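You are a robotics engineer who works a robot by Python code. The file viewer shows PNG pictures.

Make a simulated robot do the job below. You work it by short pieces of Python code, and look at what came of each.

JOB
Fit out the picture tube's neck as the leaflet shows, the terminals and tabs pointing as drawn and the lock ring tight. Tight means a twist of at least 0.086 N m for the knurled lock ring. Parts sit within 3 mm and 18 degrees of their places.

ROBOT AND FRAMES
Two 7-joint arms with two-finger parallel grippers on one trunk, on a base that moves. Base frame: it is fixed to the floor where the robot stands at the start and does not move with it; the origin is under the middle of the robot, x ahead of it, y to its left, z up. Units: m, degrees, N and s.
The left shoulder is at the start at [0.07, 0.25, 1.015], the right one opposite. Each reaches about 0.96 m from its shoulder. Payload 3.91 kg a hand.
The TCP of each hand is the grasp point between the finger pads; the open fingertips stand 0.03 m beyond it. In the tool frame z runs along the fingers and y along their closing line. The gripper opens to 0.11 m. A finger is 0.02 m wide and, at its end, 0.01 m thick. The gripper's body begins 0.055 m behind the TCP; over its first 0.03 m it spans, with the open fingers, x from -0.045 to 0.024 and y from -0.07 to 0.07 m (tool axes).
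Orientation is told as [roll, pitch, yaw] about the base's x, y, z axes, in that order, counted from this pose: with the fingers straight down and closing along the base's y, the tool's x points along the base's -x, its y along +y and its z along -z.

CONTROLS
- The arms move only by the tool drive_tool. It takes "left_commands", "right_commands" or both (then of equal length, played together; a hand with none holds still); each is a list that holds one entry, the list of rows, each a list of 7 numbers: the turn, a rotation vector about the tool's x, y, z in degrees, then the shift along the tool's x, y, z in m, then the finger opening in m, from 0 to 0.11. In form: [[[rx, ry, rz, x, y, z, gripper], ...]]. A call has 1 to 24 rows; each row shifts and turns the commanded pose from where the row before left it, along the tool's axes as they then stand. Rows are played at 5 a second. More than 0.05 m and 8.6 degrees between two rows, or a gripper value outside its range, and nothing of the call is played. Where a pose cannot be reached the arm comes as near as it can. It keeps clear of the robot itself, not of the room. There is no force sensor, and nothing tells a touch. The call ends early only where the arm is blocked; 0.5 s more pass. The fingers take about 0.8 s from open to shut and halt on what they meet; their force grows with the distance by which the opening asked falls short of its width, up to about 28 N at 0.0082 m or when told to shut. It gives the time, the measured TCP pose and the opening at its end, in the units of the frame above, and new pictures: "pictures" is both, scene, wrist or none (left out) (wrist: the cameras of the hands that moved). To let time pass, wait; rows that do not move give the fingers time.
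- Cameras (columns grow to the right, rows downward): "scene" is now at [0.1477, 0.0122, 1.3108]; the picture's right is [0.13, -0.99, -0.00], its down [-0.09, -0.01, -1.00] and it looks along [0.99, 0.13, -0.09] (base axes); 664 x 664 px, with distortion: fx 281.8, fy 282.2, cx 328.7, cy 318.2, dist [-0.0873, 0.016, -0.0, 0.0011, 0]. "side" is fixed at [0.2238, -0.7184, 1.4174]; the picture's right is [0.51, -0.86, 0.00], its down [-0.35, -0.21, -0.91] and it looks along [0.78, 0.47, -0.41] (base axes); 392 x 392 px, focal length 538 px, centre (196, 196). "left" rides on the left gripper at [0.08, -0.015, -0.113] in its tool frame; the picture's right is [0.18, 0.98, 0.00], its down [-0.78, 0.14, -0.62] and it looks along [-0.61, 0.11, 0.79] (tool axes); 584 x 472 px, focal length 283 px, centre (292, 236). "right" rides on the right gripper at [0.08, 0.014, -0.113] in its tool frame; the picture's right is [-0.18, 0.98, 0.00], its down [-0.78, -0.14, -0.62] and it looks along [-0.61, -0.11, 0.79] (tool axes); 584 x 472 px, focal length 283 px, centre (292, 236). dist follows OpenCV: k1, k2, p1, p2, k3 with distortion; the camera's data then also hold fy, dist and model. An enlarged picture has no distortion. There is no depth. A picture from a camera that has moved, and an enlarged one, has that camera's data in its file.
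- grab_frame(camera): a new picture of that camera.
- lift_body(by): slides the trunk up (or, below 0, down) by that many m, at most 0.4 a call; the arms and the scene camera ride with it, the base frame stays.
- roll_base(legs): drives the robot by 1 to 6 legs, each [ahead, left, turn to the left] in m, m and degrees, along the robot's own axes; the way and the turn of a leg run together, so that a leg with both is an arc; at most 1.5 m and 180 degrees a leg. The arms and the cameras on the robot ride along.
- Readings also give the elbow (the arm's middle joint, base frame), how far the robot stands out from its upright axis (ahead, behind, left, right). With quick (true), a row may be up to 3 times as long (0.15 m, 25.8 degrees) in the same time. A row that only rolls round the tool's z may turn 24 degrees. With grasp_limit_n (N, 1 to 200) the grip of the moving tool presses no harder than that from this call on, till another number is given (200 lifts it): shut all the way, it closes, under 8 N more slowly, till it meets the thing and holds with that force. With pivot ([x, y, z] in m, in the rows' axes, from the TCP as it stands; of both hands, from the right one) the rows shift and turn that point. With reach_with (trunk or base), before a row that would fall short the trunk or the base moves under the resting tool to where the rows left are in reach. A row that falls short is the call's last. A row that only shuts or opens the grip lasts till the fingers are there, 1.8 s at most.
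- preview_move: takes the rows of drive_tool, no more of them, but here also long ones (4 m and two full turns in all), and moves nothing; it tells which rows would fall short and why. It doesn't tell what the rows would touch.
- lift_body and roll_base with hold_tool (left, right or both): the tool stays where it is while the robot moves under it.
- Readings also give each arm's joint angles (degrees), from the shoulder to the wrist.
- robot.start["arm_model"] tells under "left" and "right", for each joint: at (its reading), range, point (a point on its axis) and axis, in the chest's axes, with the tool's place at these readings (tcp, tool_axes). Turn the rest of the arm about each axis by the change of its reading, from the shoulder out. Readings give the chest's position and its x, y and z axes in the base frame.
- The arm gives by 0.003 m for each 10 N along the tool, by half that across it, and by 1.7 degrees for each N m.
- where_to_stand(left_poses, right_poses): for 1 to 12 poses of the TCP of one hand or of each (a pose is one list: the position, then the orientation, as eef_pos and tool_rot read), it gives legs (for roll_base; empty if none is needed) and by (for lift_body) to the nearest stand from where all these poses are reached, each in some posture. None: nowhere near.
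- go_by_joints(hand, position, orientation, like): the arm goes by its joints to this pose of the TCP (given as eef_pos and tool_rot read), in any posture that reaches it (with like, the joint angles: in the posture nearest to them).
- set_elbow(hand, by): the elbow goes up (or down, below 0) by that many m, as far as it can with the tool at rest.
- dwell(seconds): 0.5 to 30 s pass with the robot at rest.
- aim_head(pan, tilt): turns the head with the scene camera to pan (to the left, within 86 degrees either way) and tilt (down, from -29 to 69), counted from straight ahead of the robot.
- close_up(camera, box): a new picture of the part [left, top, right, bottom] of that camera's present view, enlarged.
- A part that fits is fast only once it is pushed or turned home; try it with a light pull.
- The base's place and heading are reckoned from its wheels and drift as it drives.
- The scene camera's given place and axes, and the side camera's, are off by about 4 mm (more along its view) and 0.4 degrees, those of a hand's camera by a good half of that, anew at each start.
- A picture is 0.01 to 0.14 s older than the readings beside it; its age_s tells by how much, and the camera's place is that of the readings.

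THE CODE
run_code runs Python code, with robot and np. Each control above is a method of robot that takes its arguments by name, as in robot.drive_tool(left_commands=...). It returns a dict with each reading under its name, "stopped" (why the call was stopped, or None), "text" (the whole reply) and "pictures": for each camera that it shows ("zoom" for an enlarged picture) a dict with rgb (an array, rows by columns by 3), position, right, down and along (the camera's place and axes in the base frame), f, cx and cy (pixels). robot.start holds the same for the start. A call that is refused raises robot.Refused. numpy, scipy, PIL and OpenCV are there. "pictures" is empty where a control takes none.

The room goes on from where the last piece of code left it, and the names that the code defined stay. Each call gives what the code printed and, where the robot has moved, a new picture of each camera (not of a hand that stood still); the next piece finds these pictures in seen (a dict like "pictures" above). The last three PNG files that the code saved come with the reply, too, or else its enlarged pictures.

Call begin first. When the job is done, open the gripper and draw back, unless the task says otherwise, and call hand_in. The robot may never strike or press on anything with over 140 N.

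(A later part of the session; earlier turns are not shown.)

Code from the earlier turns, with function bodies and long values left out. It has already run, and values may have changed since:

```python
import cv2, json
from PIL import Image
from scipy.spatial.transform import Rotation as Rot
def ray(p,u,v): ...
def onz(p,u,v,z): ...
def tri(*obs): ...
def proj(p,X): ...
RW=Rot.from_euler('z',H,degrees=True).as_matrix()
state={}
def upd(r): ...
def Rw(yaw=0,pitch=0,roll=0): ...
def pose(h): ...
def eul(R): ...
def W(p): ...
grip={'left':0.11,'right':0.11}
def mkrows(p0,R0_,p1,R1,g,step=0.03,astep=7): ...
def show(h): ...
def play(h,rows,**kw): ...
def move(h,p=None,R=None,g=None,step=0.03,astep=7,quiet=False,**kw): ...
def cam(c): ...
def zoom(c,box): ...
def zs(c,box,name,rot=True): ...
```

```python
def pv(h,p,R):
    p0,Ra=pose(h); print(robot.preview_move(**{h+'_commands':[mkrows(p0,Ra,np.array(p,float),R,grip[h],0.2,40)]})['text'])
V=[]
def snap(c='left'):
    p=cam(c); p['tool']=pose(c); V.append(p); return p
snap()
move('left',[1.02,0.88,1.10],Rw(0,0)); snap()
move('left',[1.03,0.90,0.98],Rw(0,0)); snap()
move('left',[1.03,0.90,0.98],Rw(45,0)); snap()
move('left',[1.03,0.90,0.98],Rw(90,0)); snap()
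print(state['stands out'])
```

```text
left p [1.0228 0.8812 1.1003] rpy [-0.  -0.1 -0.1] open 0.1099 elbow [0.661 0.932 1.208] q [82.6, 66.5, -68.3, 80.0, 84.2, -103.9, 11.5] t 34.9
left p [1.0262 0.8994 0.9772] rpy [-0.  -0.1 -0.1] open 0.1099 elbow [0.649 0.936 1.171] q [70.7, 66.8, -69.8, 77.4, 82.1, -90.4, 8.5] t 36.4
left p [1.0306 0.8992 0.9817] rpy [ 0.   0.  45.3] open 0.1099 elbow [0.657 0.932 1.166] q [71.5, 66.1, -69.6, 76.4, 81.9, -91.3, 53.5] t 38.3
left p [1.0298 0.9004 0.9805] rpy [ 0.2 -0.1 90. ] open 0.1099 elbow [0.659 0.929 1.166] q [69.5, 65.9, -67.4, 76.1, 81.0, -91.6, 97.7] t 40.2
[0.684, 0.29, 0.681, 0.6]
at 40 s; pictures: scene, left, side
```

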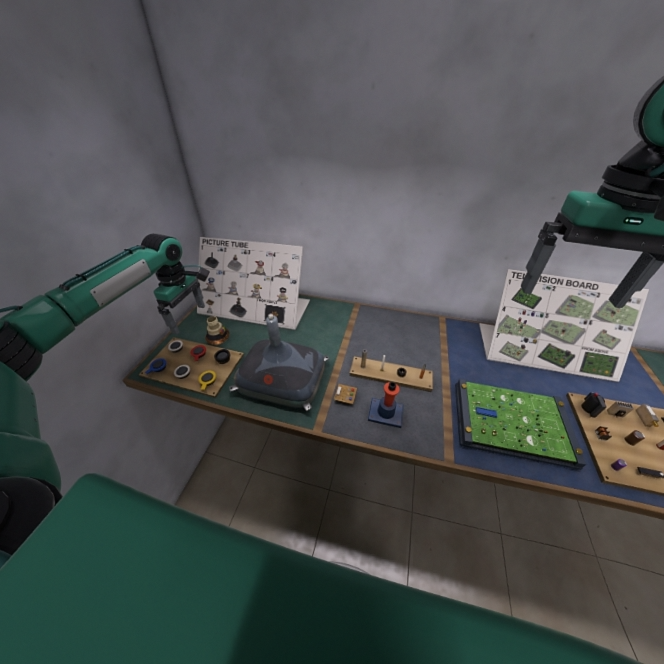

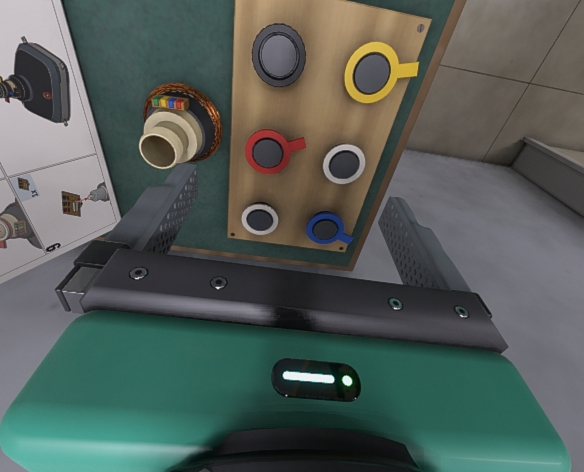

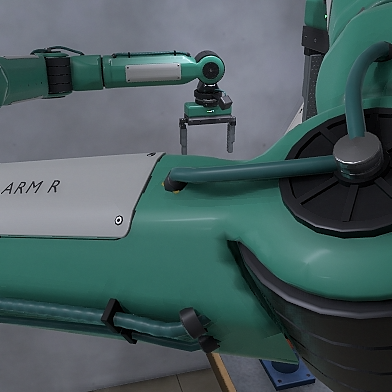

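```python
move('left',[1.03,0.90,0.98],Rw(140,0)); snap()
move('left',[1.03,0.90,0.98],Rw(-45,0),astep=8.5); snap()
move('left',[1.03,0.88,0.98],Rw(-90,0)); snap()
move('left',[1.03,0.88,0.98],Rw(-135,0)); snap()
move('left',[1.12,0.88,0.95],Rw(0,0),astep=8.5); snap()
move('left',[1.0,0.90,0.92],Rw(0,-20)); snap()
print(state['stands out'])
ims=[v['rgb'] for v in V]
Image.fromarray(np.vstack([np.hstack(ims[2:5]),np.hstack(ims[5:8]),np.hstack(ims[8:11])])).save('a.png')
```

```text
left p [1.0317 0.9017 0.9791] rpy [  0.2   0.3 139.7] open 0.1099 elbow [0.655 0.929 1.164] q [68.6, 65.7, -66.1, 75.8, 80.8, -91.6, 147.1] t 42.2
left p [1.0299 0.9005 0.9795] rpy [  0.1   0.5 177.2] open 0.1099 elbow [0.685 0.857 1.025] q [41.6, 45.9, -8.8, 76.5, 44.8, -115.2, 172.6] t 44.5
left p [1.0317 0.9003 0.9782] rpy [ -0.1   0.3 177.4] open 0.1099 elbow [0.688 0.858 1.024] q [41.8, 45.9, -9.1, 76.2, 44.6, -115.2, 172.6] t 45.2
left p [1.0318 0.9009 0.9778] rpy [ -0.1   0.1 177.8] open 0.1099 elbow [0.687 0.856 1.025] q [41.9, 45.8, -9.0, 76.0, 44.5, -115.2, 173.0] t 45.6
left p [1.1208 0.8803 0.9537] rpy [-0.2 -0.3 -0.1] open 0.1099 elbow [0.752 0.854 1.1  ] q [62.4, 45.8, -43.3, 55.0, 59.7, -98.5, -1.9] t 50.3
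left p [0.9989 0.901  0.9187] rpy [  0.  -20.2   0.1] open 0.1099 elbow [0.561 0.949 1.112] q [28.0, 72.1, -31.2, 92.2, 70.2, -68.6, 11.6] t 51.7
[0.605, 0.29, 0.7, 0.599]
at 52 s; pictures: scene, left, side, a.png
```

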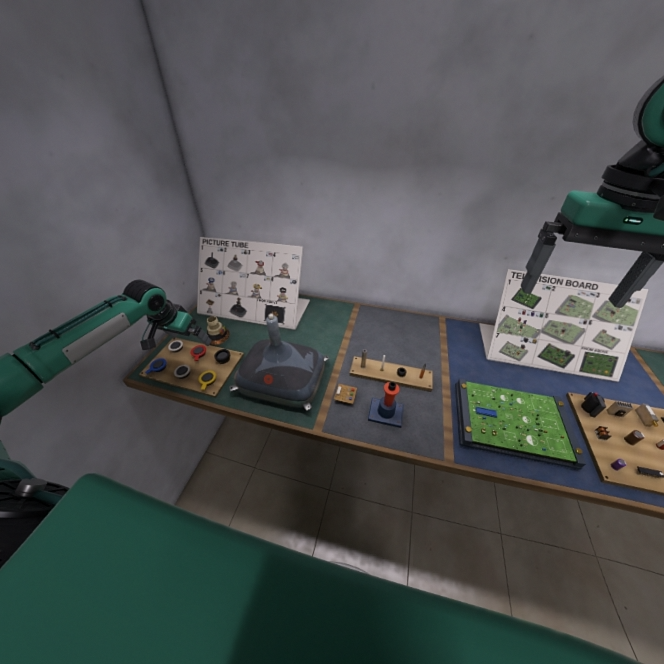

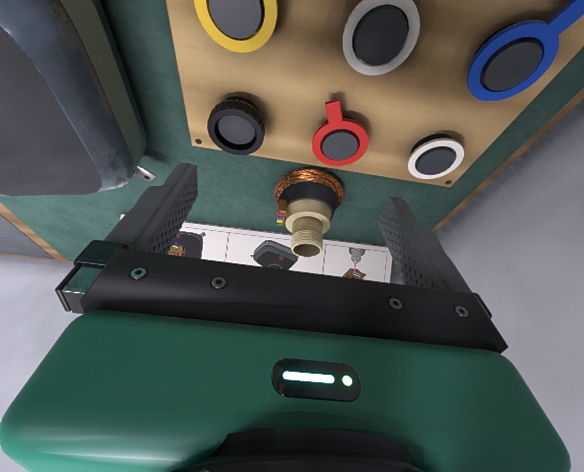

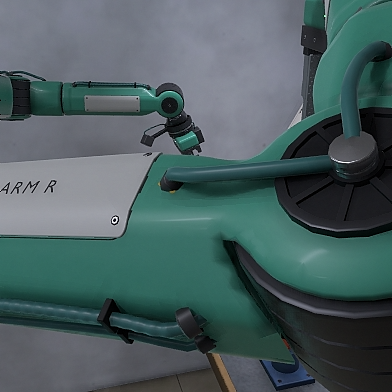

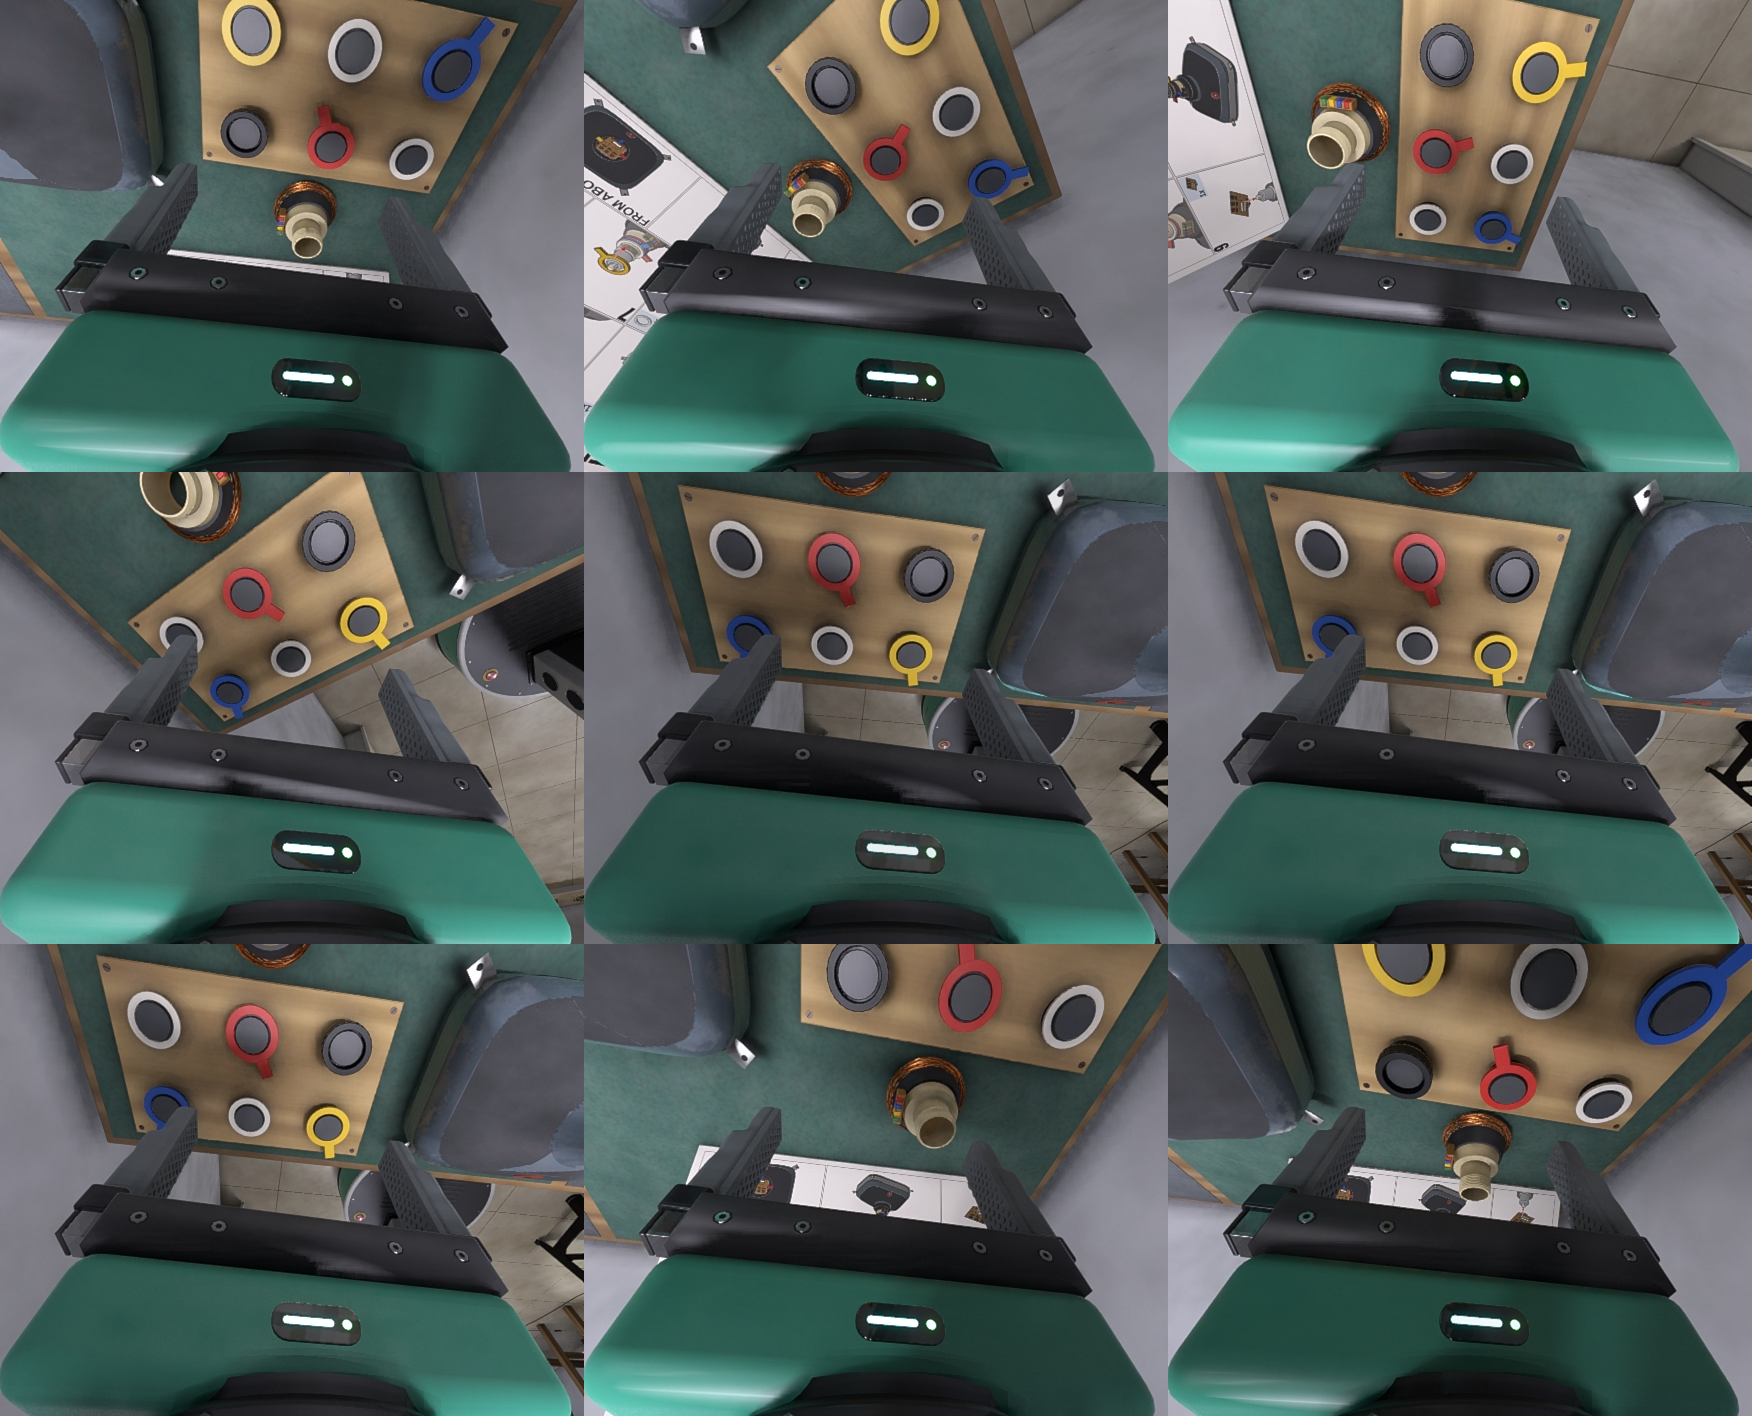

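```python
from scipy.optimize import least_squares
from scipy.ndimage import map_coordinates, gaussian_filter
P0={'yellow':[(2,252,32),(4,370,72),(6,326,182),(5,363,149)],'w1':[(2,355,50),(4,344,163),(6,248,174),(5,291,186)],'blue':[(2,452,70),(4,325,227),(5,229,220)],
'lock':[(2,244,133),(4,278,55),(6,344,104),(5,329,70)],'red':[(2,331,145),(4,267,151),(6,250,89),(5,246,121)],'w2':[(2,411,159),(4,259,219),(6,151,77)],
'yoke':[(2,307,246),(4,157,151),(3,223,225),(9,353,189),(10,307,250)]}
C0={}
for k,o in P0.items():
    x,e=tri(*[(V[i],u,v) for i,u,v in o]); C0[k]=x; print(k,x,np.round(e,4))
for k,uv in {'yellow':(2,224,32),'w1':(2,328,52),'red':(2,309,146),'lock':(2,220,133),'yoke':(2,292,246)}.items():
    print(k,np.linalg.norm(onz(V[uv[0]],uv[1],uv[2],C0[k][2])-C0[k]))
```

```text
yellow [0.9638 0.8514 0.7854] [0.002  0.0018 0.0007 0.0015]
w1 [0.9609 0.9446 0.7813] [0.0021 0.0013 0.0003 0.0005]
blue [0.9595 1.0398 0.7814] [0.0023 0.0028 0.0007]
lock [1.0516 0.8519 0.789 ] [0.0013 0.0007 0.0007 0.0013]
red [1.0509 0.9469 0.7794] [0.0016 0.0013 0.0009 0.0005]
w2 [1.0496 1.041  0.781 ] [0.0013 0.0014 0.0001]
yoke [1.148  0.9386 0.8444] [0.0009 0.0018 0.0009 0.0014 0.0004]
yellow 0.02283883217108678
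w1 0.0228514737422948
red 0.023167694760846767
lock 0.024067917298356407
yoke 0.016736623415595616
at 52 s; pictures: none, as the robot has not moved
```

```python
CAL={'left':np.zeros(6),'right':np.zeros(6)}
def corr(p,d):
    Rc=np.stack([p['right'],p['down'],p['along']],1); U,_,Vt=np.linalg.svd(Rc); Rc=U@Vt
    q=dict(p); q['position']=p['position']+Rc@d[:3]; R2=Rc@Rot.from_rotvec(d[3:6]).as_matrix()
    q['right'],q['down'],q['along']=R2.T; return q
def circ(c,r,a,n=(0,0,1)):
    n=np.array(n,float);n/=np.linalg.norm(n);u=np.array([1.,0,0])-n*n[0];u/=np.linalg.norm(u);v=np.cross(n,u)
    return np.array(c)+r*(np.outer(np.cos(a),u)+np.outer(np.sin(a),v))
# static gripper mask of left camera
m=np.zeros((472,584),np.uint8)
cv2.fillPoly(m,[np.array([(0,420),(50,290),(75,236),(98,236),(145,183),(178,158),(201,158),(203,205),(168,250),(392,270),(374,225),(386,193),(412,193),(446,235),(500,305),(584,440),(584,472),(0,472)])],1)
MASKL=m
def edges(p,c,r,w=3,na=72,mask=None,thr=10,sig=0.7,n=(0,0,1),arc=None):
    a=np.linspace(0,2*np.pi,na,endpoint=False) if arc is None else np.radians(np.linspace(arc[0],arc[1],na))
    uv=proj(p,circ(c,r,a,n)); tg=proj(p,circ(c,r,a+1e-3,n))-uv; tg/=np.linalg.norm(tg,axis=1)[:,None]; nr=np.stack([tg[:,1],-tg[:,0]],1)
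    if 'sm' not in p: p['sm']=gaussian_filter(p['rgb'].astype(float),(sig,sig,0))
    im=p['sm'];Hh,Ww=im.shape[:2];ts=np.arange(-w-.5,w+.51,0.25);out=[]
    for i in range(len(a)):
        u,v=uv[i]
        if not(w+2<u<Ww-w-2 and w+2<v<Hh-w-2):continue
        if mask is not None and mask[int(v),int(u)]:continue
        pts=uv[i]+ts[:,None]*nr[i]
        pr=np.stack([map_coordinates(im[...,k],[pts[:,1]-PO,pts[:,0]-PO],order=1) for k in range(3)],1)
        g=np.linalg.norm(pr[4:]-pr[:-4],axis=1);j=np.argmax(g)
        if g[j]<thr or j==0 or j==len(g)-1:continue
        lo,hi=max(0,j-3),min(len(g),j+4); wt=np.maximum(g[lo:hi]-0.7*g[j],0); tt=(ts[2:-2][lo:hi]*wt).sum()/wt.sum()
        out.append((a[i],*(uv[i]+tt*nr[i]),*nr[i]))
    return np.array(out).reshape(-1,5)
PO=0.5
names=['yellow','w1','blue','red','w2','yoke']
X=np.concatenate([np.zeros(6)]+[np.r_[C0[k],0.023 if k!='yoke' else 0.017] for k in names])
use=[0,1,2,3,4,5,6,9,10]
for it,w in enumerate([4,3,2,1.5]):
    obs=[]
    for vi in use:
        edges(V[vi],C0['red'],0.02)
        q=corr(V[vi],X[:6])
        for j,k in enumerate(names):
            e=edges(q,X[6+4*j:9+4*j],X[9+4*j],w=w,mask=MASKL)
            if len(e)>15: obs.append((vi,j,e))
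    def res(X,per=False):
        qs={vi:corr(V[vi],X[:6]) for vi in use};o=[]
        for vi,j,e in obs:
            o.append(((proj(qs[vi],circ(X[6+4*j:9+4*j],X[9+4*j],e[:,0]))-e[:,1:3])*e[:,3:5]).sum(1))
        if per: return o
        return np.concatenate(o+[X[:3]/0.003,X[3:6]/0.005])
    X=least_squares(res,X,loss='soft_l1',f_scale=0.5,x_scale=0.001).x
    print(it,np.median(abs(res(X))),X[:3]*1000,np.degrees(X[3:6]))
for j,k in enumerate(names):print(k,X[6+4*j:10+4*j])
o=res(X,True)
for vi in use: print(vi,[round(float(np.median(abs(a))),2) for a,(v,j,e) in zip(o,obs) if v==vi])
```

```text
0 0.9193318399804713 [ 1.8495  2.6365 -2.881 ] [-0.0517 -0.3685  0.146 ]
1 0.7377085037416667 [ 2.9048  3.3447 -3.8188] [-0.0547 -0.561   0.1503]
2 0.5221749201466657 [ 2.9371  2.7099 -3.4538] [-0.1129 -0.557   0.1224]
3 0.42320136949813303 [ 2.8162  2.0831 -3.286 ] [-0.1706 -0.531   0.0959]
yellow [0.9646 0.8541 0.7898 0.0219]
w1 [0.9621 0.9451 0.7833 0.0215]
blue [0.9603 1.0416 0.7826 0.023 ]
red [1.0525 0.9462 0.7828 0.0223]
w2 [1.0514 1.0412 0.7825 0.0215]
yoke [1.1494 0.9396 0.8485 0.0145]
0 [0.34, 0.45, 0.65, 0.33, 0.37, 0.43]
1 [0.32, 0.44, 0.5, 0.44, 0.49, 0.55]
2 [0.55, 0.65, 0.37, 0.28, 0.13]
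3 [0.3, 0.43, 0.39, 0.41, 0.84]
4 [0.37, 0.43, 0.59, 0.45, 0.41, 0.72]
5 [0.59, 0.69, 0.47, 0.84, 0.87]
6 [0.35, 0.27, 0.47, 0.39, 0.35]
9 [0.29, 0.34, 0.1]
10 [0.57, 0.65, 0.67, 0.41, 0.28]
at 52 s; pictures: none, as the robot has not moved
```

```python
import time
def mkrows(p0,Ra,p1,R1,g,step=0.03,astep=7,dyaw=None):
    e0,e1=eul(Ra),eul(R1); de=e1-e0
    if dyaw is not None: de[2]+=360*np.round((dyaw-de[2])/360)
    n=int(max(1,np.ceil(np.linalg.norm(p1-p0)/step),np.ceil(np.linalg.norm(de)/astep)))
    rows=[];R=Ra.copy()
    for i in range(n):
        e=e0+de*(i+1)/n; Rn=Rw(e[2],e[1],e[0])
        rows.append([*map(float,np.degrees(Rot.from_matrix(R.T@Rn).as_rotvec())),*map(float,R.T@(p1-p0)/n),float(g)]); R=Rn
    return rows
def move(h,p=None,R=None,g=None,step=0.03,astep=7,quiet=False,dyaw=None,**kw):
    p0,Ra=pose(h)
    p=p0 if p is None else np.array(p,float); R=Ra if R is None else R
    if g is not None: grip[h]=g
    r=play(h,mkrows(p0,Ra,p,R,grip[h],step,astep,dyaw),**kw)
    if not quiet: show(h)
    p1,R1=pose(h)
    if np.linalg.norm(p1-p)>0.008 or np.degrees(Rot.from_matrix(R1.T@R).magnitude())>2: print('OFF TARGET',r['text'][:600])
    return r
def zat(c,X,wpx=98,base=None):
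    b=base or cam(c); u,v=proj(b,X)[0]; Hh,Ww=b['rgb'].shape[:2]; hp=wpx*Hh/Ww
    l=min(max(0,u-wpx/2),Ww-wpx); t=min(max(0,v-hp/2),Hh-hp)
    z=zoom(c,[l,t,l+wpx,t+hp]); z['tool']=pose(c) if c in grip else None; return z
SC=[tri((V[2],507,32),(V[4],343,249),(V[5],226,243))[0],tri((V[2],427,187),(V[4],233,235),(V[6],105,25))[0],tri((V[2],209,154),(V[6],392,65),(V[3],195,69))[0],tri((V[4],420,28),(V[6],350,195),(V[5],405,153))[0]]
print(np.array(SC))
Z=[]
def collect():
    b=cam('left'); out={}
    for k,x in [('s%d'%i,SC[i]) for i in range(4)]+list(C0.items()):
        u,v=proj(b,x)[0]
        if 6<u<578 and 6<v<300 and not MASKL[int(v),int(u)]: out[k]=zat('left',x,98 if k[0]=='s' else 130,b)
    Z.append(out); return out
collect()
move('left',[1.02,0.93,0.95],Rw(0,0)); collect()
move('left',[1.02,0.92,0.97],Rw(-80,0)); collect()
print(state['stands out'])
def mont(ims,nc,name,sc=1):
    ims=[i['rgb'] if isinstance(i,dict) else i for i in ims]
    h=max(i.shape[0] for i in ims);w=max(i.shape[1] for i in ims)
    ims=[np.pad(i,((0,h-i.shape[0]),(0,w-i.shape[1]),(0,0))) for i in ims]
    while len(ims)%nc: ims.append(np.zeros_like(ims[0]))
    M=np.vstack([np.hstack(ims[i:i+nc]) for i in range(0,len(ims),nc)])
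    if sc!=1: M=cv2.resize(M,None,fx=sc,fy=sc,interpolation=cv2.INTER_AREA)
    Image.fromarray(M).save(name)
mont(list(Z[0].values()),3,'a.png',0.8)
print([list(z) for z in Z])
```

```text
[[0.9233 1.0764 0.7739]
 [1.084  1.0809 0.7714]
 [1.089  0.8123 0.7722]
 [0.9218 0.8072 0.7489]]
left p [1.0195 0.9283 0.9501] rpy [-0.1  0.4 -0.1] open 0.1099 elbow [0.649 0.917 1.094] q [48.6, 61.2, -37.0, 73.8, 67.7, -98.9, 1.2] t 52.6
left p [1.0215 0.9228 0.969 ] rpy [  0.2   0.2 -80. ] open 0.1099 elbow [0.652 0.922 1.11 ] q [53.0, 62.8, -42.1, 75.3, 70.5, -98.6, -76.6] t 55.4
[0.677, 0.29, 0.698, 0.598]
[['s1', 's2', 'w1', 'blue', 'lock', 'red', 'w2', 'yoke'], ['s0', 'yellow', 'w1', 'blue', 'lock', 'red', 'w2'], ['s2', 'yellow', 'w1', 'lock', 'red', 'yoke']]
at 55 s; pictures: scene, left, side, a.png
```

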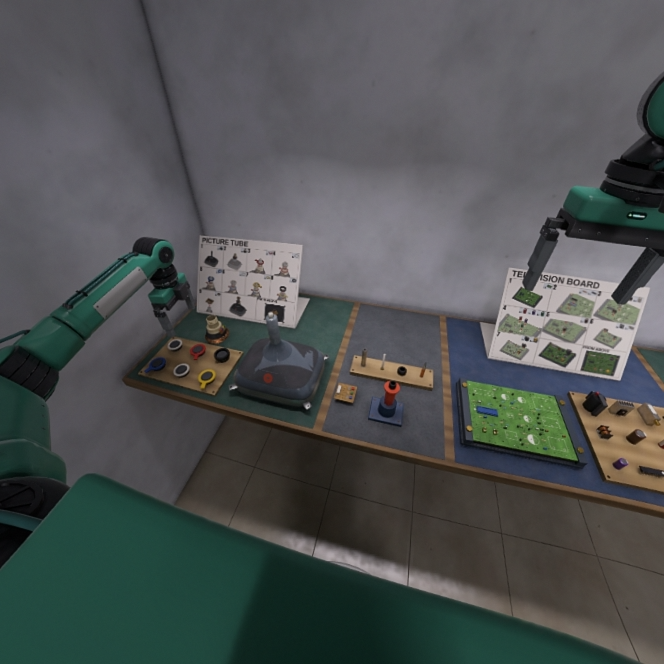

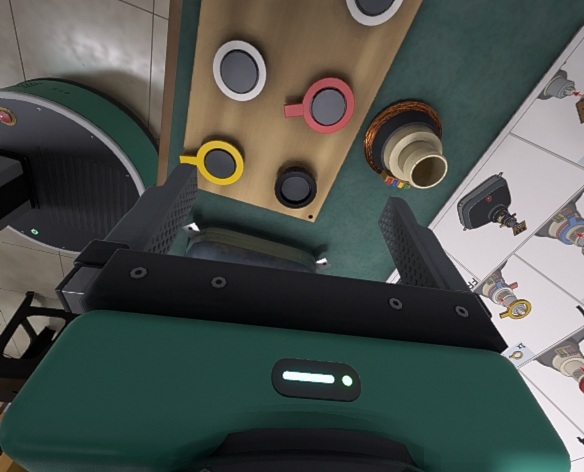

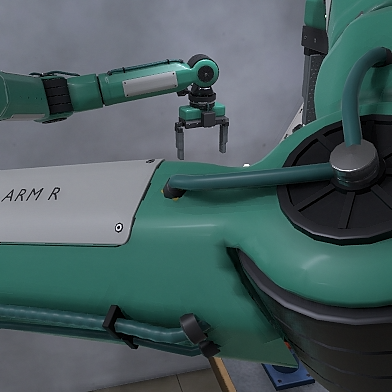

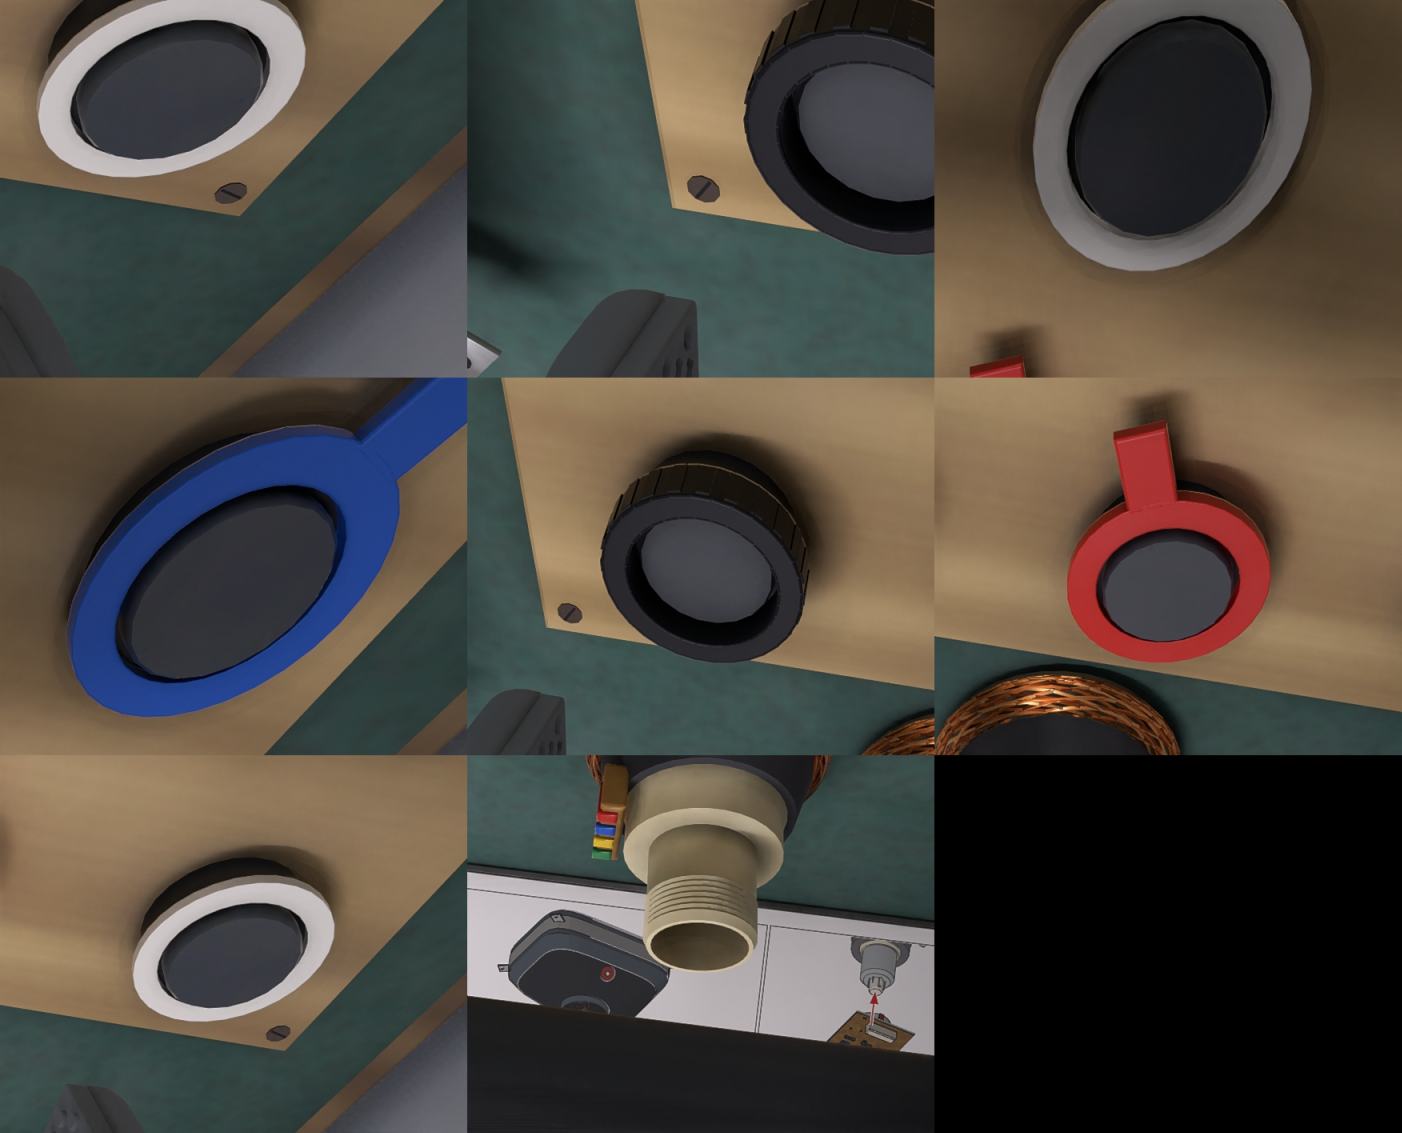

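```python
SC[3]=np.array([0.927,0.807,0.772])
move('left',[1.02,0.93,0.99],Rw(-100,0)); collect()
move('left',[1.0,0.93,1.02],Rw(0,0)); collect()
move('left',[1.02,0.91,0.97],Rw(80,0)); collect()
move('left',[1.03,0.93,0.98],Rw(160,0)); collect()
move('left',[1.08,0.93,0.95],Rw(100,0)); collect()
move('left',[1.12,0.93,0.95],Rw(0,0)); collect()
print([list(z) for z in Z])
mont([z[k] for z in Z for k in z if k[0]=='s'],6,'a.png',0.4)
mont([z[k] for z in Z for k in z if k=='yoke'],3,'b.png',0.7)
```

```text
left p [1.0195 0.9277 0.9892] rpy [   0.    0. -100.] open 0.1099 elbow [0.649 0.926 1.124] q [55.5, 63.7, -42.9, 74.9, 71.6, -100.5, -97.3] t 56.5
left p [0.9995 0.9317 1.0219] rpy [-0.2 -0.1  0.2] open 0.1099 elbow [0.636 0.932 1.117] q [52.8, 65.3, -35.3, 79.1, 71.1, -105.9, 3.4] t 59.9
left p [1.0205 0.9098 0.9702] rpy [ 0.1  0.1 80.1] open 0.1099 elbow [0.657 0.911 1.08 ] q [47.2, 58.8, -30.6, 76.9, 64.4, -104.2, 83.1] t 62.6
left p [1.0313 0.9281 0.9802] rpy [ -0.1   0.  159.9] open 0.1099 elbow [0.674 0.894 1.063] q [46.4, 53.5, -20.9, 72.3, 55.2, -109.2, 156.7] t 65.4
left p [1.08   0.9303 0.9491] rpy [ 0.1 -0.4 99.8] open 0.1099 elbow [0.714 0.873 1.079] q [55.7, 50.0, -33.4, 59.0, 56.0, -101.5, 93.8] t 67.8
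left p [1.1178 0.9301 0.9492] rpy [-0.5 -0.1  0.2] open 0.1099 elbow [0.75  0.856 1.11 ] q [65.4, 46.5, -45.0, 46.4, 59.9, -96.2, -8.9] t 71.4
[['s1', 's2', 'w1', 'blue', 'lock', 'red', 'w2', 'yoke'], ['s0', 'yellow', 'w1', 'blue', 'lock', 'red', 'w2'], ['s2', 'yellow', 'w1', 'lock', 'red', 'yoke'], ['s2', 's3', 'yellow', 'w1', 'lock', 'red', 'yoke'], ['s0', 's1', 's2', 'yellow', 'w1', 'blue', 'lock', 'red', 'w2', 'yoke'], ['s0', 's1', 'yellow', 'w1', 'blue', 'lock', 'red', 'w2', 'yoke'], ['s0', 's1', 's2', 's3', 'yellow', 'w1', 'blue', 'lock', 'red', 'w2'], ['s0', 's1', 's3', 'yellow', 'w1', 'blue', 'lock', 'red', 'w2', 'yoke'], ['s1', 's2', 'lock', 'red', 'w2', 'yoke']]
at 71 s; pictures: scene, left, side, a.png, b.png
```

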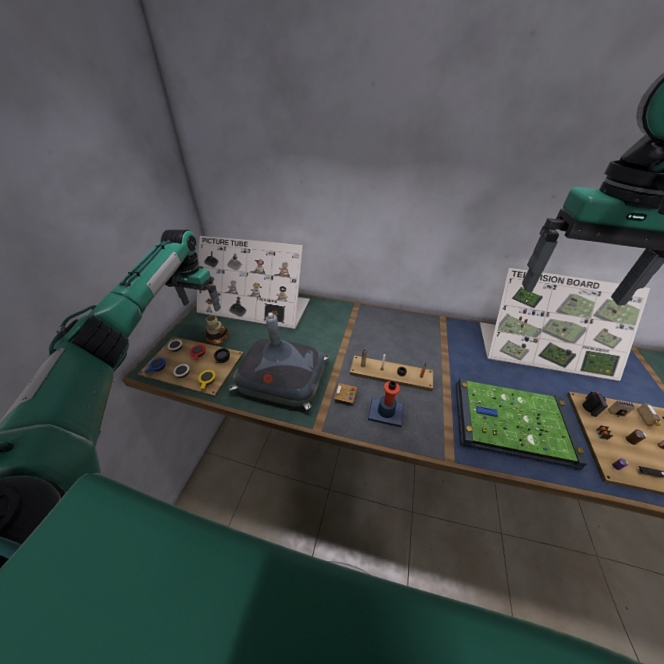

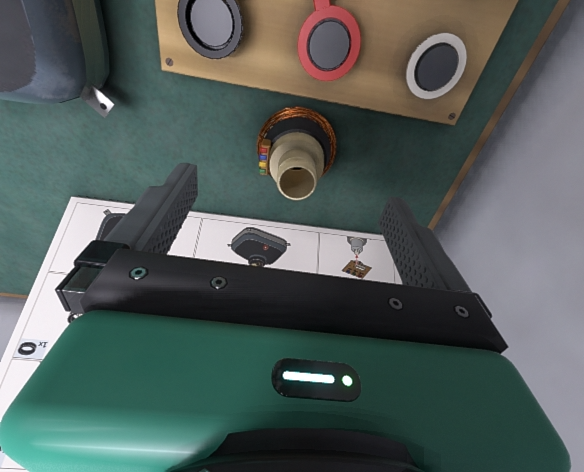

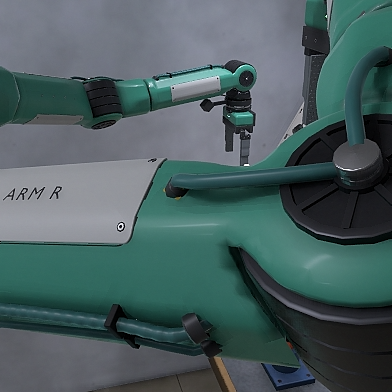

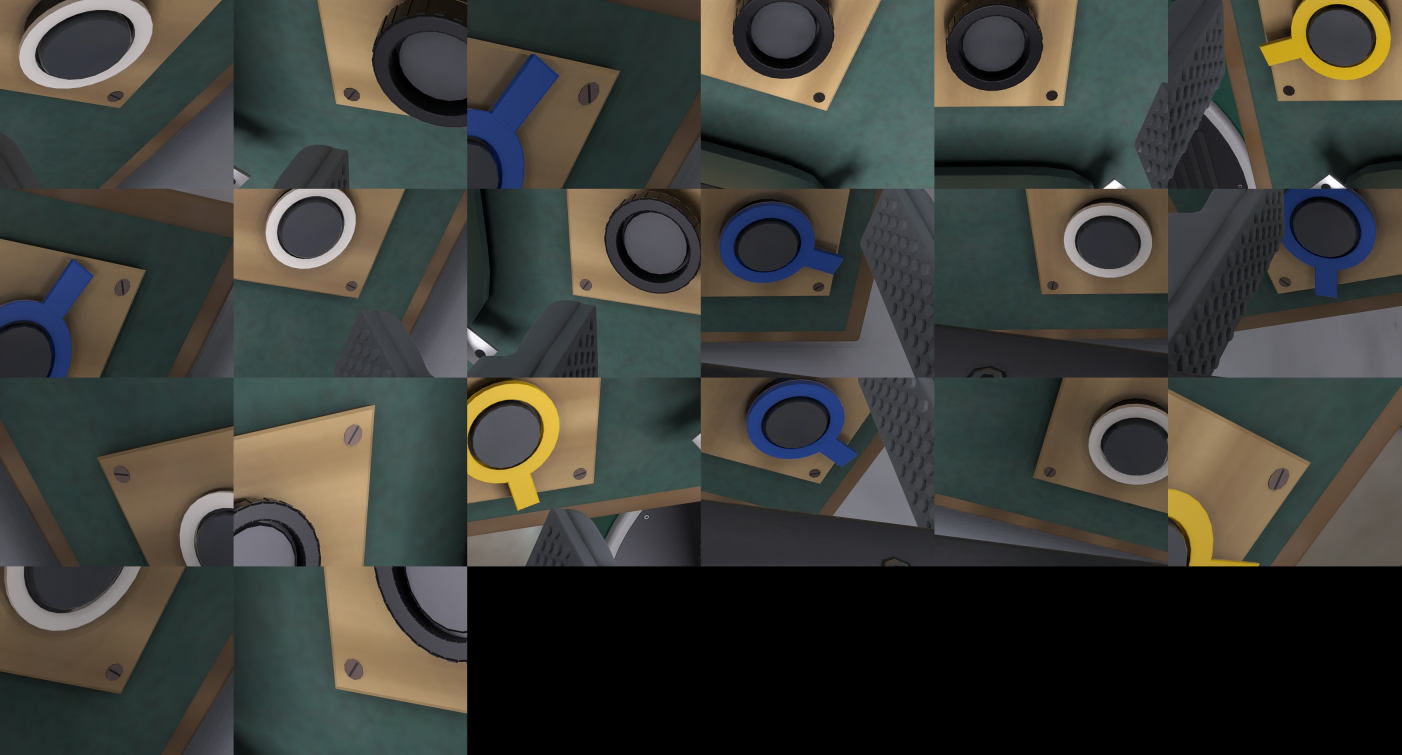

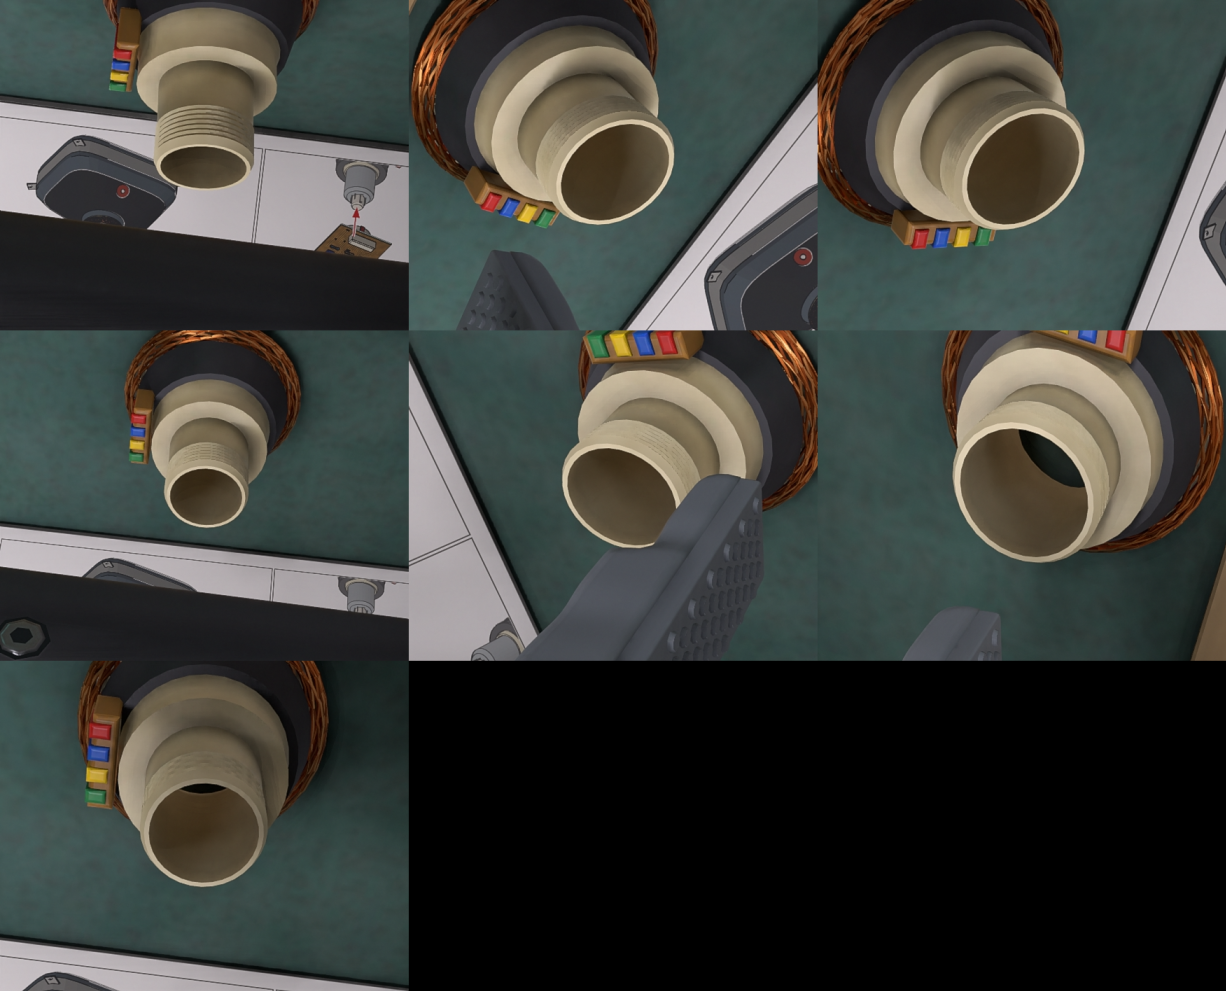

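```python
mp=[(115,97),(351,94),(588,93),(819,97),(1052,95),(1289,90),(122,287),(351,286),(585,285),(819,287),(1052,286),(1285,282),(121,474),(352,435),(580,473),(815,473),(1050,472),(1278,479),(114,672),(353,669)]
sl=[(i,k,z[k]) for i,z in enumerate(Z) for k in z if k[0]=='s']
pts=[]
def ellfit(p,uv,r0,rng,pol=None,n=72):
    im=gaussian_filter(p['rgb'].astype(float),(1,1,0)); c=np.array(uv,float)
    for it in range(3):
        P=[]
        for a in np.linspace(0,2*np.pi,n,endpoint=False):
            d=np.array([np.cos(a),np.sin(a)]);ts=np.arange(rng[0],rng[1],0.25);q=c+ts[:,None]*d
            pr=np.stack([map_coordinates(im[...,k],[q[:,1]-.5,q[:,0]-.5],order=1) for k in range(3)],1)
            f=pr[:,0]-pr[:,2]; g=f[4:]-f[:-4]; j=np.argmax(g); P.append(q[j+2])
        P=np.array(P,np.float32); e=cv2.fitEllipse(P); c=np.array(e[0])
    return c,e
for j,((i,k,p),(u,v)) in enumerate(zip(sl,mp)):
    uv=np.array([u/0.4-584*(j%6),v/0.4-472*(j//6)])
    c,e=ellfit(p,uv,0,(7,34)); pts.append((i,k,p,c)); print(i,k,uv.round(),c.round(1),np.round(e[1],1))
yl=[(i,z['yoke']) for i,z in enumerate(Z) if 'yoke' in z]
def resC(X,yo=None):
    o=[]
    for i,k,p,c in pts:
        q=corr(p,X[:6]); x=X[6+3*int(k[1]):9+3*int(k[1])]
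        o.append((proj(q,x)[0]-c)/p['f']*np.dot(x-q['position'],q['along'])*1000)
    if yo:
        for p,e in yo:
            q=corr(p,X[:6]); o.append(((proj(q,circ(X[18:21],X[21],e[:,0]))-e[:,1:3])*e[:,3:5]).sum(1)/p['f']*np.dot(X[18:21]-q['position'],q['along'])*1000*np.sqrt(4/len(e)))
    return np.concatenate(o+[X[:3]/0.003*0.3,X[3:6]/0.005*0.3,[(X[21]-0.0145)*1]])
X=np.r_[np.zeros(6),np.ravel(SC),1.1494,0.9396,0.8485,0.0145]
X=least_squares(resC,X,x_scale=0.001).x
print(X[:3]*1000,np.degrees(X[3:6]),X[6:18].reshape(4,3)); print(resC(X).round(2))
```

```text
0 s1 [288. 242.] [288.6 241.5] [24.3 41.9]
0 s2 [294. 235.] [295.4 236.3] [30.  43.3]
1 s0 [302. 232.] [304.4 234.2] [43.2 64.6]
2 s2 [296. 242.] [296.  243.9] [25.1 29.5]
3 s2 [294. 238.] [293.8 238.9] [25. 29.]
3 s3 [302. 225.] [302.1 226.6] [24.5 29.4]
4 s0 [305. 246.] [306.1 246.8] [34.5 47.3]
4 s1 [294. 243.] [294.8 243.6] [23.9 29.3]
4 s2 [294. 240.] [296.6 240.4] [26.5 32.5]
5 s0 [296. 246.] [294.3 245.7] [22.2 28.2]
5 s1 [294. 243.] [295.9 242.2] [21.8 28. ]
6 s0 [292. 233.] [292.1 233.3] [24.  30.5]
6 s1 [302. 241.] [304.2 242. ] [35.5 48.6]
6 s2 [296. 144.] [298.6 144.4] [42.5 57.3]
6 s3 [282. 238.] [282.1 241. ] [27.3 34.3]
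7 s0 [286. 238.] [285.2 239.5] [20.9 28.5]
7 s1 [289. 236.] [288.6 236.7] [24.6 30.8]
7 s3 [275. 254.] [276.7 254.3] [41.8 64.9]
8 s1 [285. 264.] [286.1 264.7] [36.2 49.5]
8 s2 [298. 256.] [300.2 257.4] [42.4 55.9]
[ 0.3527 -0.8537 -4.3539] [-0.0544 -0.3162  0.092 ] [[0.922  1.082  0.7688]
 [1.0865 1.0833 0.7692]
 [1.0893 0.8096 0.769 ]
 [0.9242 0.8068 0.7665]]
[ 0.32  0.21  0.41 -0.1  -0.36  0.59 -0.54 -0.11 -0.22  1.13 -0.6   0.39  0.6  -0.07 -0.02  0.34  0.74 -0.03  0.14 -0.68 -0.   -0.72 -0.31  0.21 -0.67 -0.19
 -0.09 -0.72  0.32 -0.44  0.35  0.09  0.63  0.21 -0.4   0.29 -0.35 -0.3   0.05 -0.09  0.04 -0.09 -0.44 -0.06 -0.33  0.1   0.  ]
at 71 s; pictures: none, as the robot has not moved
```

```python
def cedges(p,c,r,w,feat,sign,na=72,arc=None,n=(0,0,1),thr=6):
    """edge where feat(rgb) changes with given sign going outward; w in px"""
    a=np.linspace(0,2*np.pi,na,endpoint=False) if arc is None else np.radians(np.linspace(arc[0],arc[1],na))
    uv=proj(p,circ(c,r,a,n)); tg=proj(p,circ(c,r,a+1e-3,n))-uv; tg/=np.linalg.norm(tg,axis=1)[:,None]; nr=np.stack([tg[:,1],-tg[:,0]],1)
    nr*=np.sign(((proj(p,circ(c,r*1.01,a,n))-uv)*nr).sum(1))[:,None]
    im=gaussian_filter(feat(p['rgb'].astype(float)),1.0);Hh,Ww=im.shape;ts=np.arange(-w-1,w+1.01,0.25);out=[]
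    for i in range(len(a)):
        u,v=uv[i]
        if not(w+2<u<Ww-w-2 and w+2<v<Hh-w-2):continue
        q=uv[i]+ts[:,None]*nr[i]; pr=map_coordinates(im,[q[:,1]-.5,q[:,0]-.5],order=1)
        g=(pr[8:]-pr[:-8]); g=abs(g) if sign==0 else g*sign; j=np.argmax(g)
        if g[j]<thr or j==0 or j==len(g)-1:continue
        out.append((a[i],*q[j+4],*nr[i]))
    return np.array(out).reshape(-1,5)
gray=lambda I:I.mean(2)
FE={'yellow':lambda I:I[...,1]-I[...,2],'red':lambda I:I[...,0]-I[...,1],'blue':lambda I:I[...,2]-I[...,0],'w1':lambda I:I[...,2],'w2':lambda I:I[...,2]}
circs={'yoke':[1.1494,0.9396,0.8485,0.0145],'yellow':[0.9646,0.8521,0.784,0.0235],'w1':[0.9621,0.9451,0.7833,0.022],'blue':[0.9603,1.0416,0.7826,0.0235],'red':[1.0525,0.9462,0.7828,0.0235],'w2':[1.0514,1.0412,0.7825,0.022]}
ck=list(circs); nv=len(Z)
X=np.r_[X[:18],np.ravel([circs[k] for k in ck]),np.zeros(6*nv)]; o0=18+4*len(ck)
def camv(X,i,p): return corr(p,X[:6]+X[o0+6*i:o0+6*i+6])
for w in (16,10,5,4):
    obs=[]
    for i,z in enumerate(Z):
        for j,k in enumerate(ck):
            if k not in z: continue
            q=camv(X,i,z[k]); c=X[18+4*j:21+4*j]; r=X[21+4*j]
            if k=='yoke': e=cedges(q,c,r,w,gray,+1)
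            else:
                d=c-q['position']; a0=np.degrees(np.arctan2(d[1],d[0])); e=cedges(q,c,r,w,FE[k],-1,arc=(a0-95,a0+95),na=40)
            if len(e)>12: obs.append((i,j,z[k],e))
    def resB(X,per=False):
        o=[]
        for i,k,p,c in pts:
            q=camv(X,i,p); x=X[6+3*int(k[1]):9+3*int(k[1])]
            o.append((proj(q,x)[0]-c)/p['f']*np.dot(x-q['position'],q['along'])*1000/0.1)
        for i,j,p,e in obs:
            q=camv(X,i,p);c=X[18+4*j:21+4*j]
            o.append(((proj(q,circ(c,X[21+4*j],e[:,0]))-e[:,1:3])*e[:,3:5]).sum(1)/p['f']*np.dot(c-q['position'],q['along'])*1000/0.3)
        if per: return o
        pp=X[o0:].reshape(-1,6)
        return np.concatenate(o+[X[:3]/0.003,X[3:6]/0.005,pp[:,:3].ravel()/0.0003,pp[:,3:].ravel()/0.0015])
    sol=least_squares(resB,X,loss='soft_l1',f_scale=1,x_scale=0.001,max_nfev=15);X=sol.x
    print(w,X[:3]*1000,np.degrees(X[3:6]),np.median(abs(resB(X))))
print(X[6:18].reshape(4,3))
for j,k in enumerate(ck):print(k,X[18+4*j:22+4*j])
pp=X[o0:].reshape(-1,6);print(np.c_[pp[:,:3]*1000,np.degrees(pp[:,3:])].round(2))
print('sd',np.sqrt(np.diag(np.linalg.inv(sol.jac.T@sol.jac)))[:6]*1000)
```

```text
16 [-0.0849 -1.0686 -2.4416] [ 0.0325 -0.2782  0.1316] 0.24563849664572868
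10 [-0.6055  0.8098 -4.579 ] [ 0.038  -0.1953  0.1444] 0.1326273262046294
5 [-0.6961  0.7391 -4.8525] [ 0.0283 -0.1876  0.1558] 0.1307243746806121
4 [-0.7252  0.7276 -4.8609] [ 0.0273 -0.1826  0.1551] 0.15282050495775487
[[0.9226 1.0818 0.7706]
 [1.0867 1.0835 0.7705]
 [1.0894 0.8093 0.7704]
 [0.9253 0.8077 0.7705]]
yoke [1.149  0.9375 0.8462 0.0151]
yellow [0.9619 0.8501 0.7862 0.026 ]
w1 [0.961  0.9452 0.7853 0.0245]
blue [0.96   1.0402 0.7863 0.0259]
red [1.051  0.946  0.7861 0.026 ]
w2 [1.0501 1.0411 0.7854 0.0244]
[[ 0.    0.07 -0.18 -0.01  0.04  0.05]
 [ 0.01  0.13  0.23 -0.05 -0.03  0.03]
 [-0.13 -0.21  0.75 -0.01 -0.01 -0.06]
 [ 0.2   0.63 -0.62 -0.07 -0.04  0.08]
 [ 0.1  -0.11 -0.05 -0.02  0.    0.07]
 [-0.19 -0.43  0.05  0.04  0.01 -0.05]
 [-0.18  0.01 -1.61  0.02  0.02 -0.04]
 [ 0.51  0.15  0.67  0.01 -0.01 -0.02]
 [-0.11 -0.07 -0.05  0.09  0.01 -0.02]]
sd [0.3085 0.8815 1.2282 0.692  1.7679 2.038 ]
at 71 s; pictures: none, as the robot has not moved
```

```python
CAL['left']=X[:6].copy(); PART={k:X[18+4*j:22+4*j].copy() for j,k in enumerate(ck)}
def cc(p,c='left'): return corr(p,CAL[c])
def toolpt(h,x): p,R=pose(h); return p+np.atleast_2d(x)@R.T
FT=[]
for g in (0.11,0.05):
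    move('left',g=g,quiet=True); upd(robot.dwell(seconds=0.5)); g=state['left_opening']; b=cc(cam('left'))
    for sgn in(-1,1):
        z=zat('left',toolpt('left',[0,sgn*g/2,0.025]),98,b); q=cc(z)
        uv=proj(q,toolpt('left',[[0.01,sgn*g/2,0.03],[-0.01,sgn*g/2,0.03],[0.01,sgn*(g/2+.01),0.03],[0.01,sgn*g/2,0.0],[-0.01,sgn*g/2,0.0]]))
        im=np.clip(z['rgb']*1.6,0,255).astype(np.uint8)
        for u,v in uv: cv2.circle(im,(int(u),int(v)),2,(255,0,0),-1)
        FT.append((z,im,g,sgn)); print(g,sgn,uv.round(1).tolist())
mont([f[1] for f in FT],2,'a.png')
```

```text
0.1099 -1 [[304.1, 112.7], [308.6, 300.7], [193.2, 94.6], [206.4, 267.6], [219.8, 473.5]]
0.1099 1 [[315.5, 123.0], [243.9, 286.4], [410.1, 138.4], [410.4, 295.3], [320.6, 470.0]]
0.0505 -1 [[309.8, 116.8], [291.6, 297.6], [203.4, 99.4], [270.0, 276.9], [252.1, 473.6]]
0.0505 1 [[314.1, 123.5], [261.0, 293.1], [412.5, 139.5], [362.6, 291.6], [297.4, 474.2]]
at 74 s; pictures: scene, left, side, a.png
```

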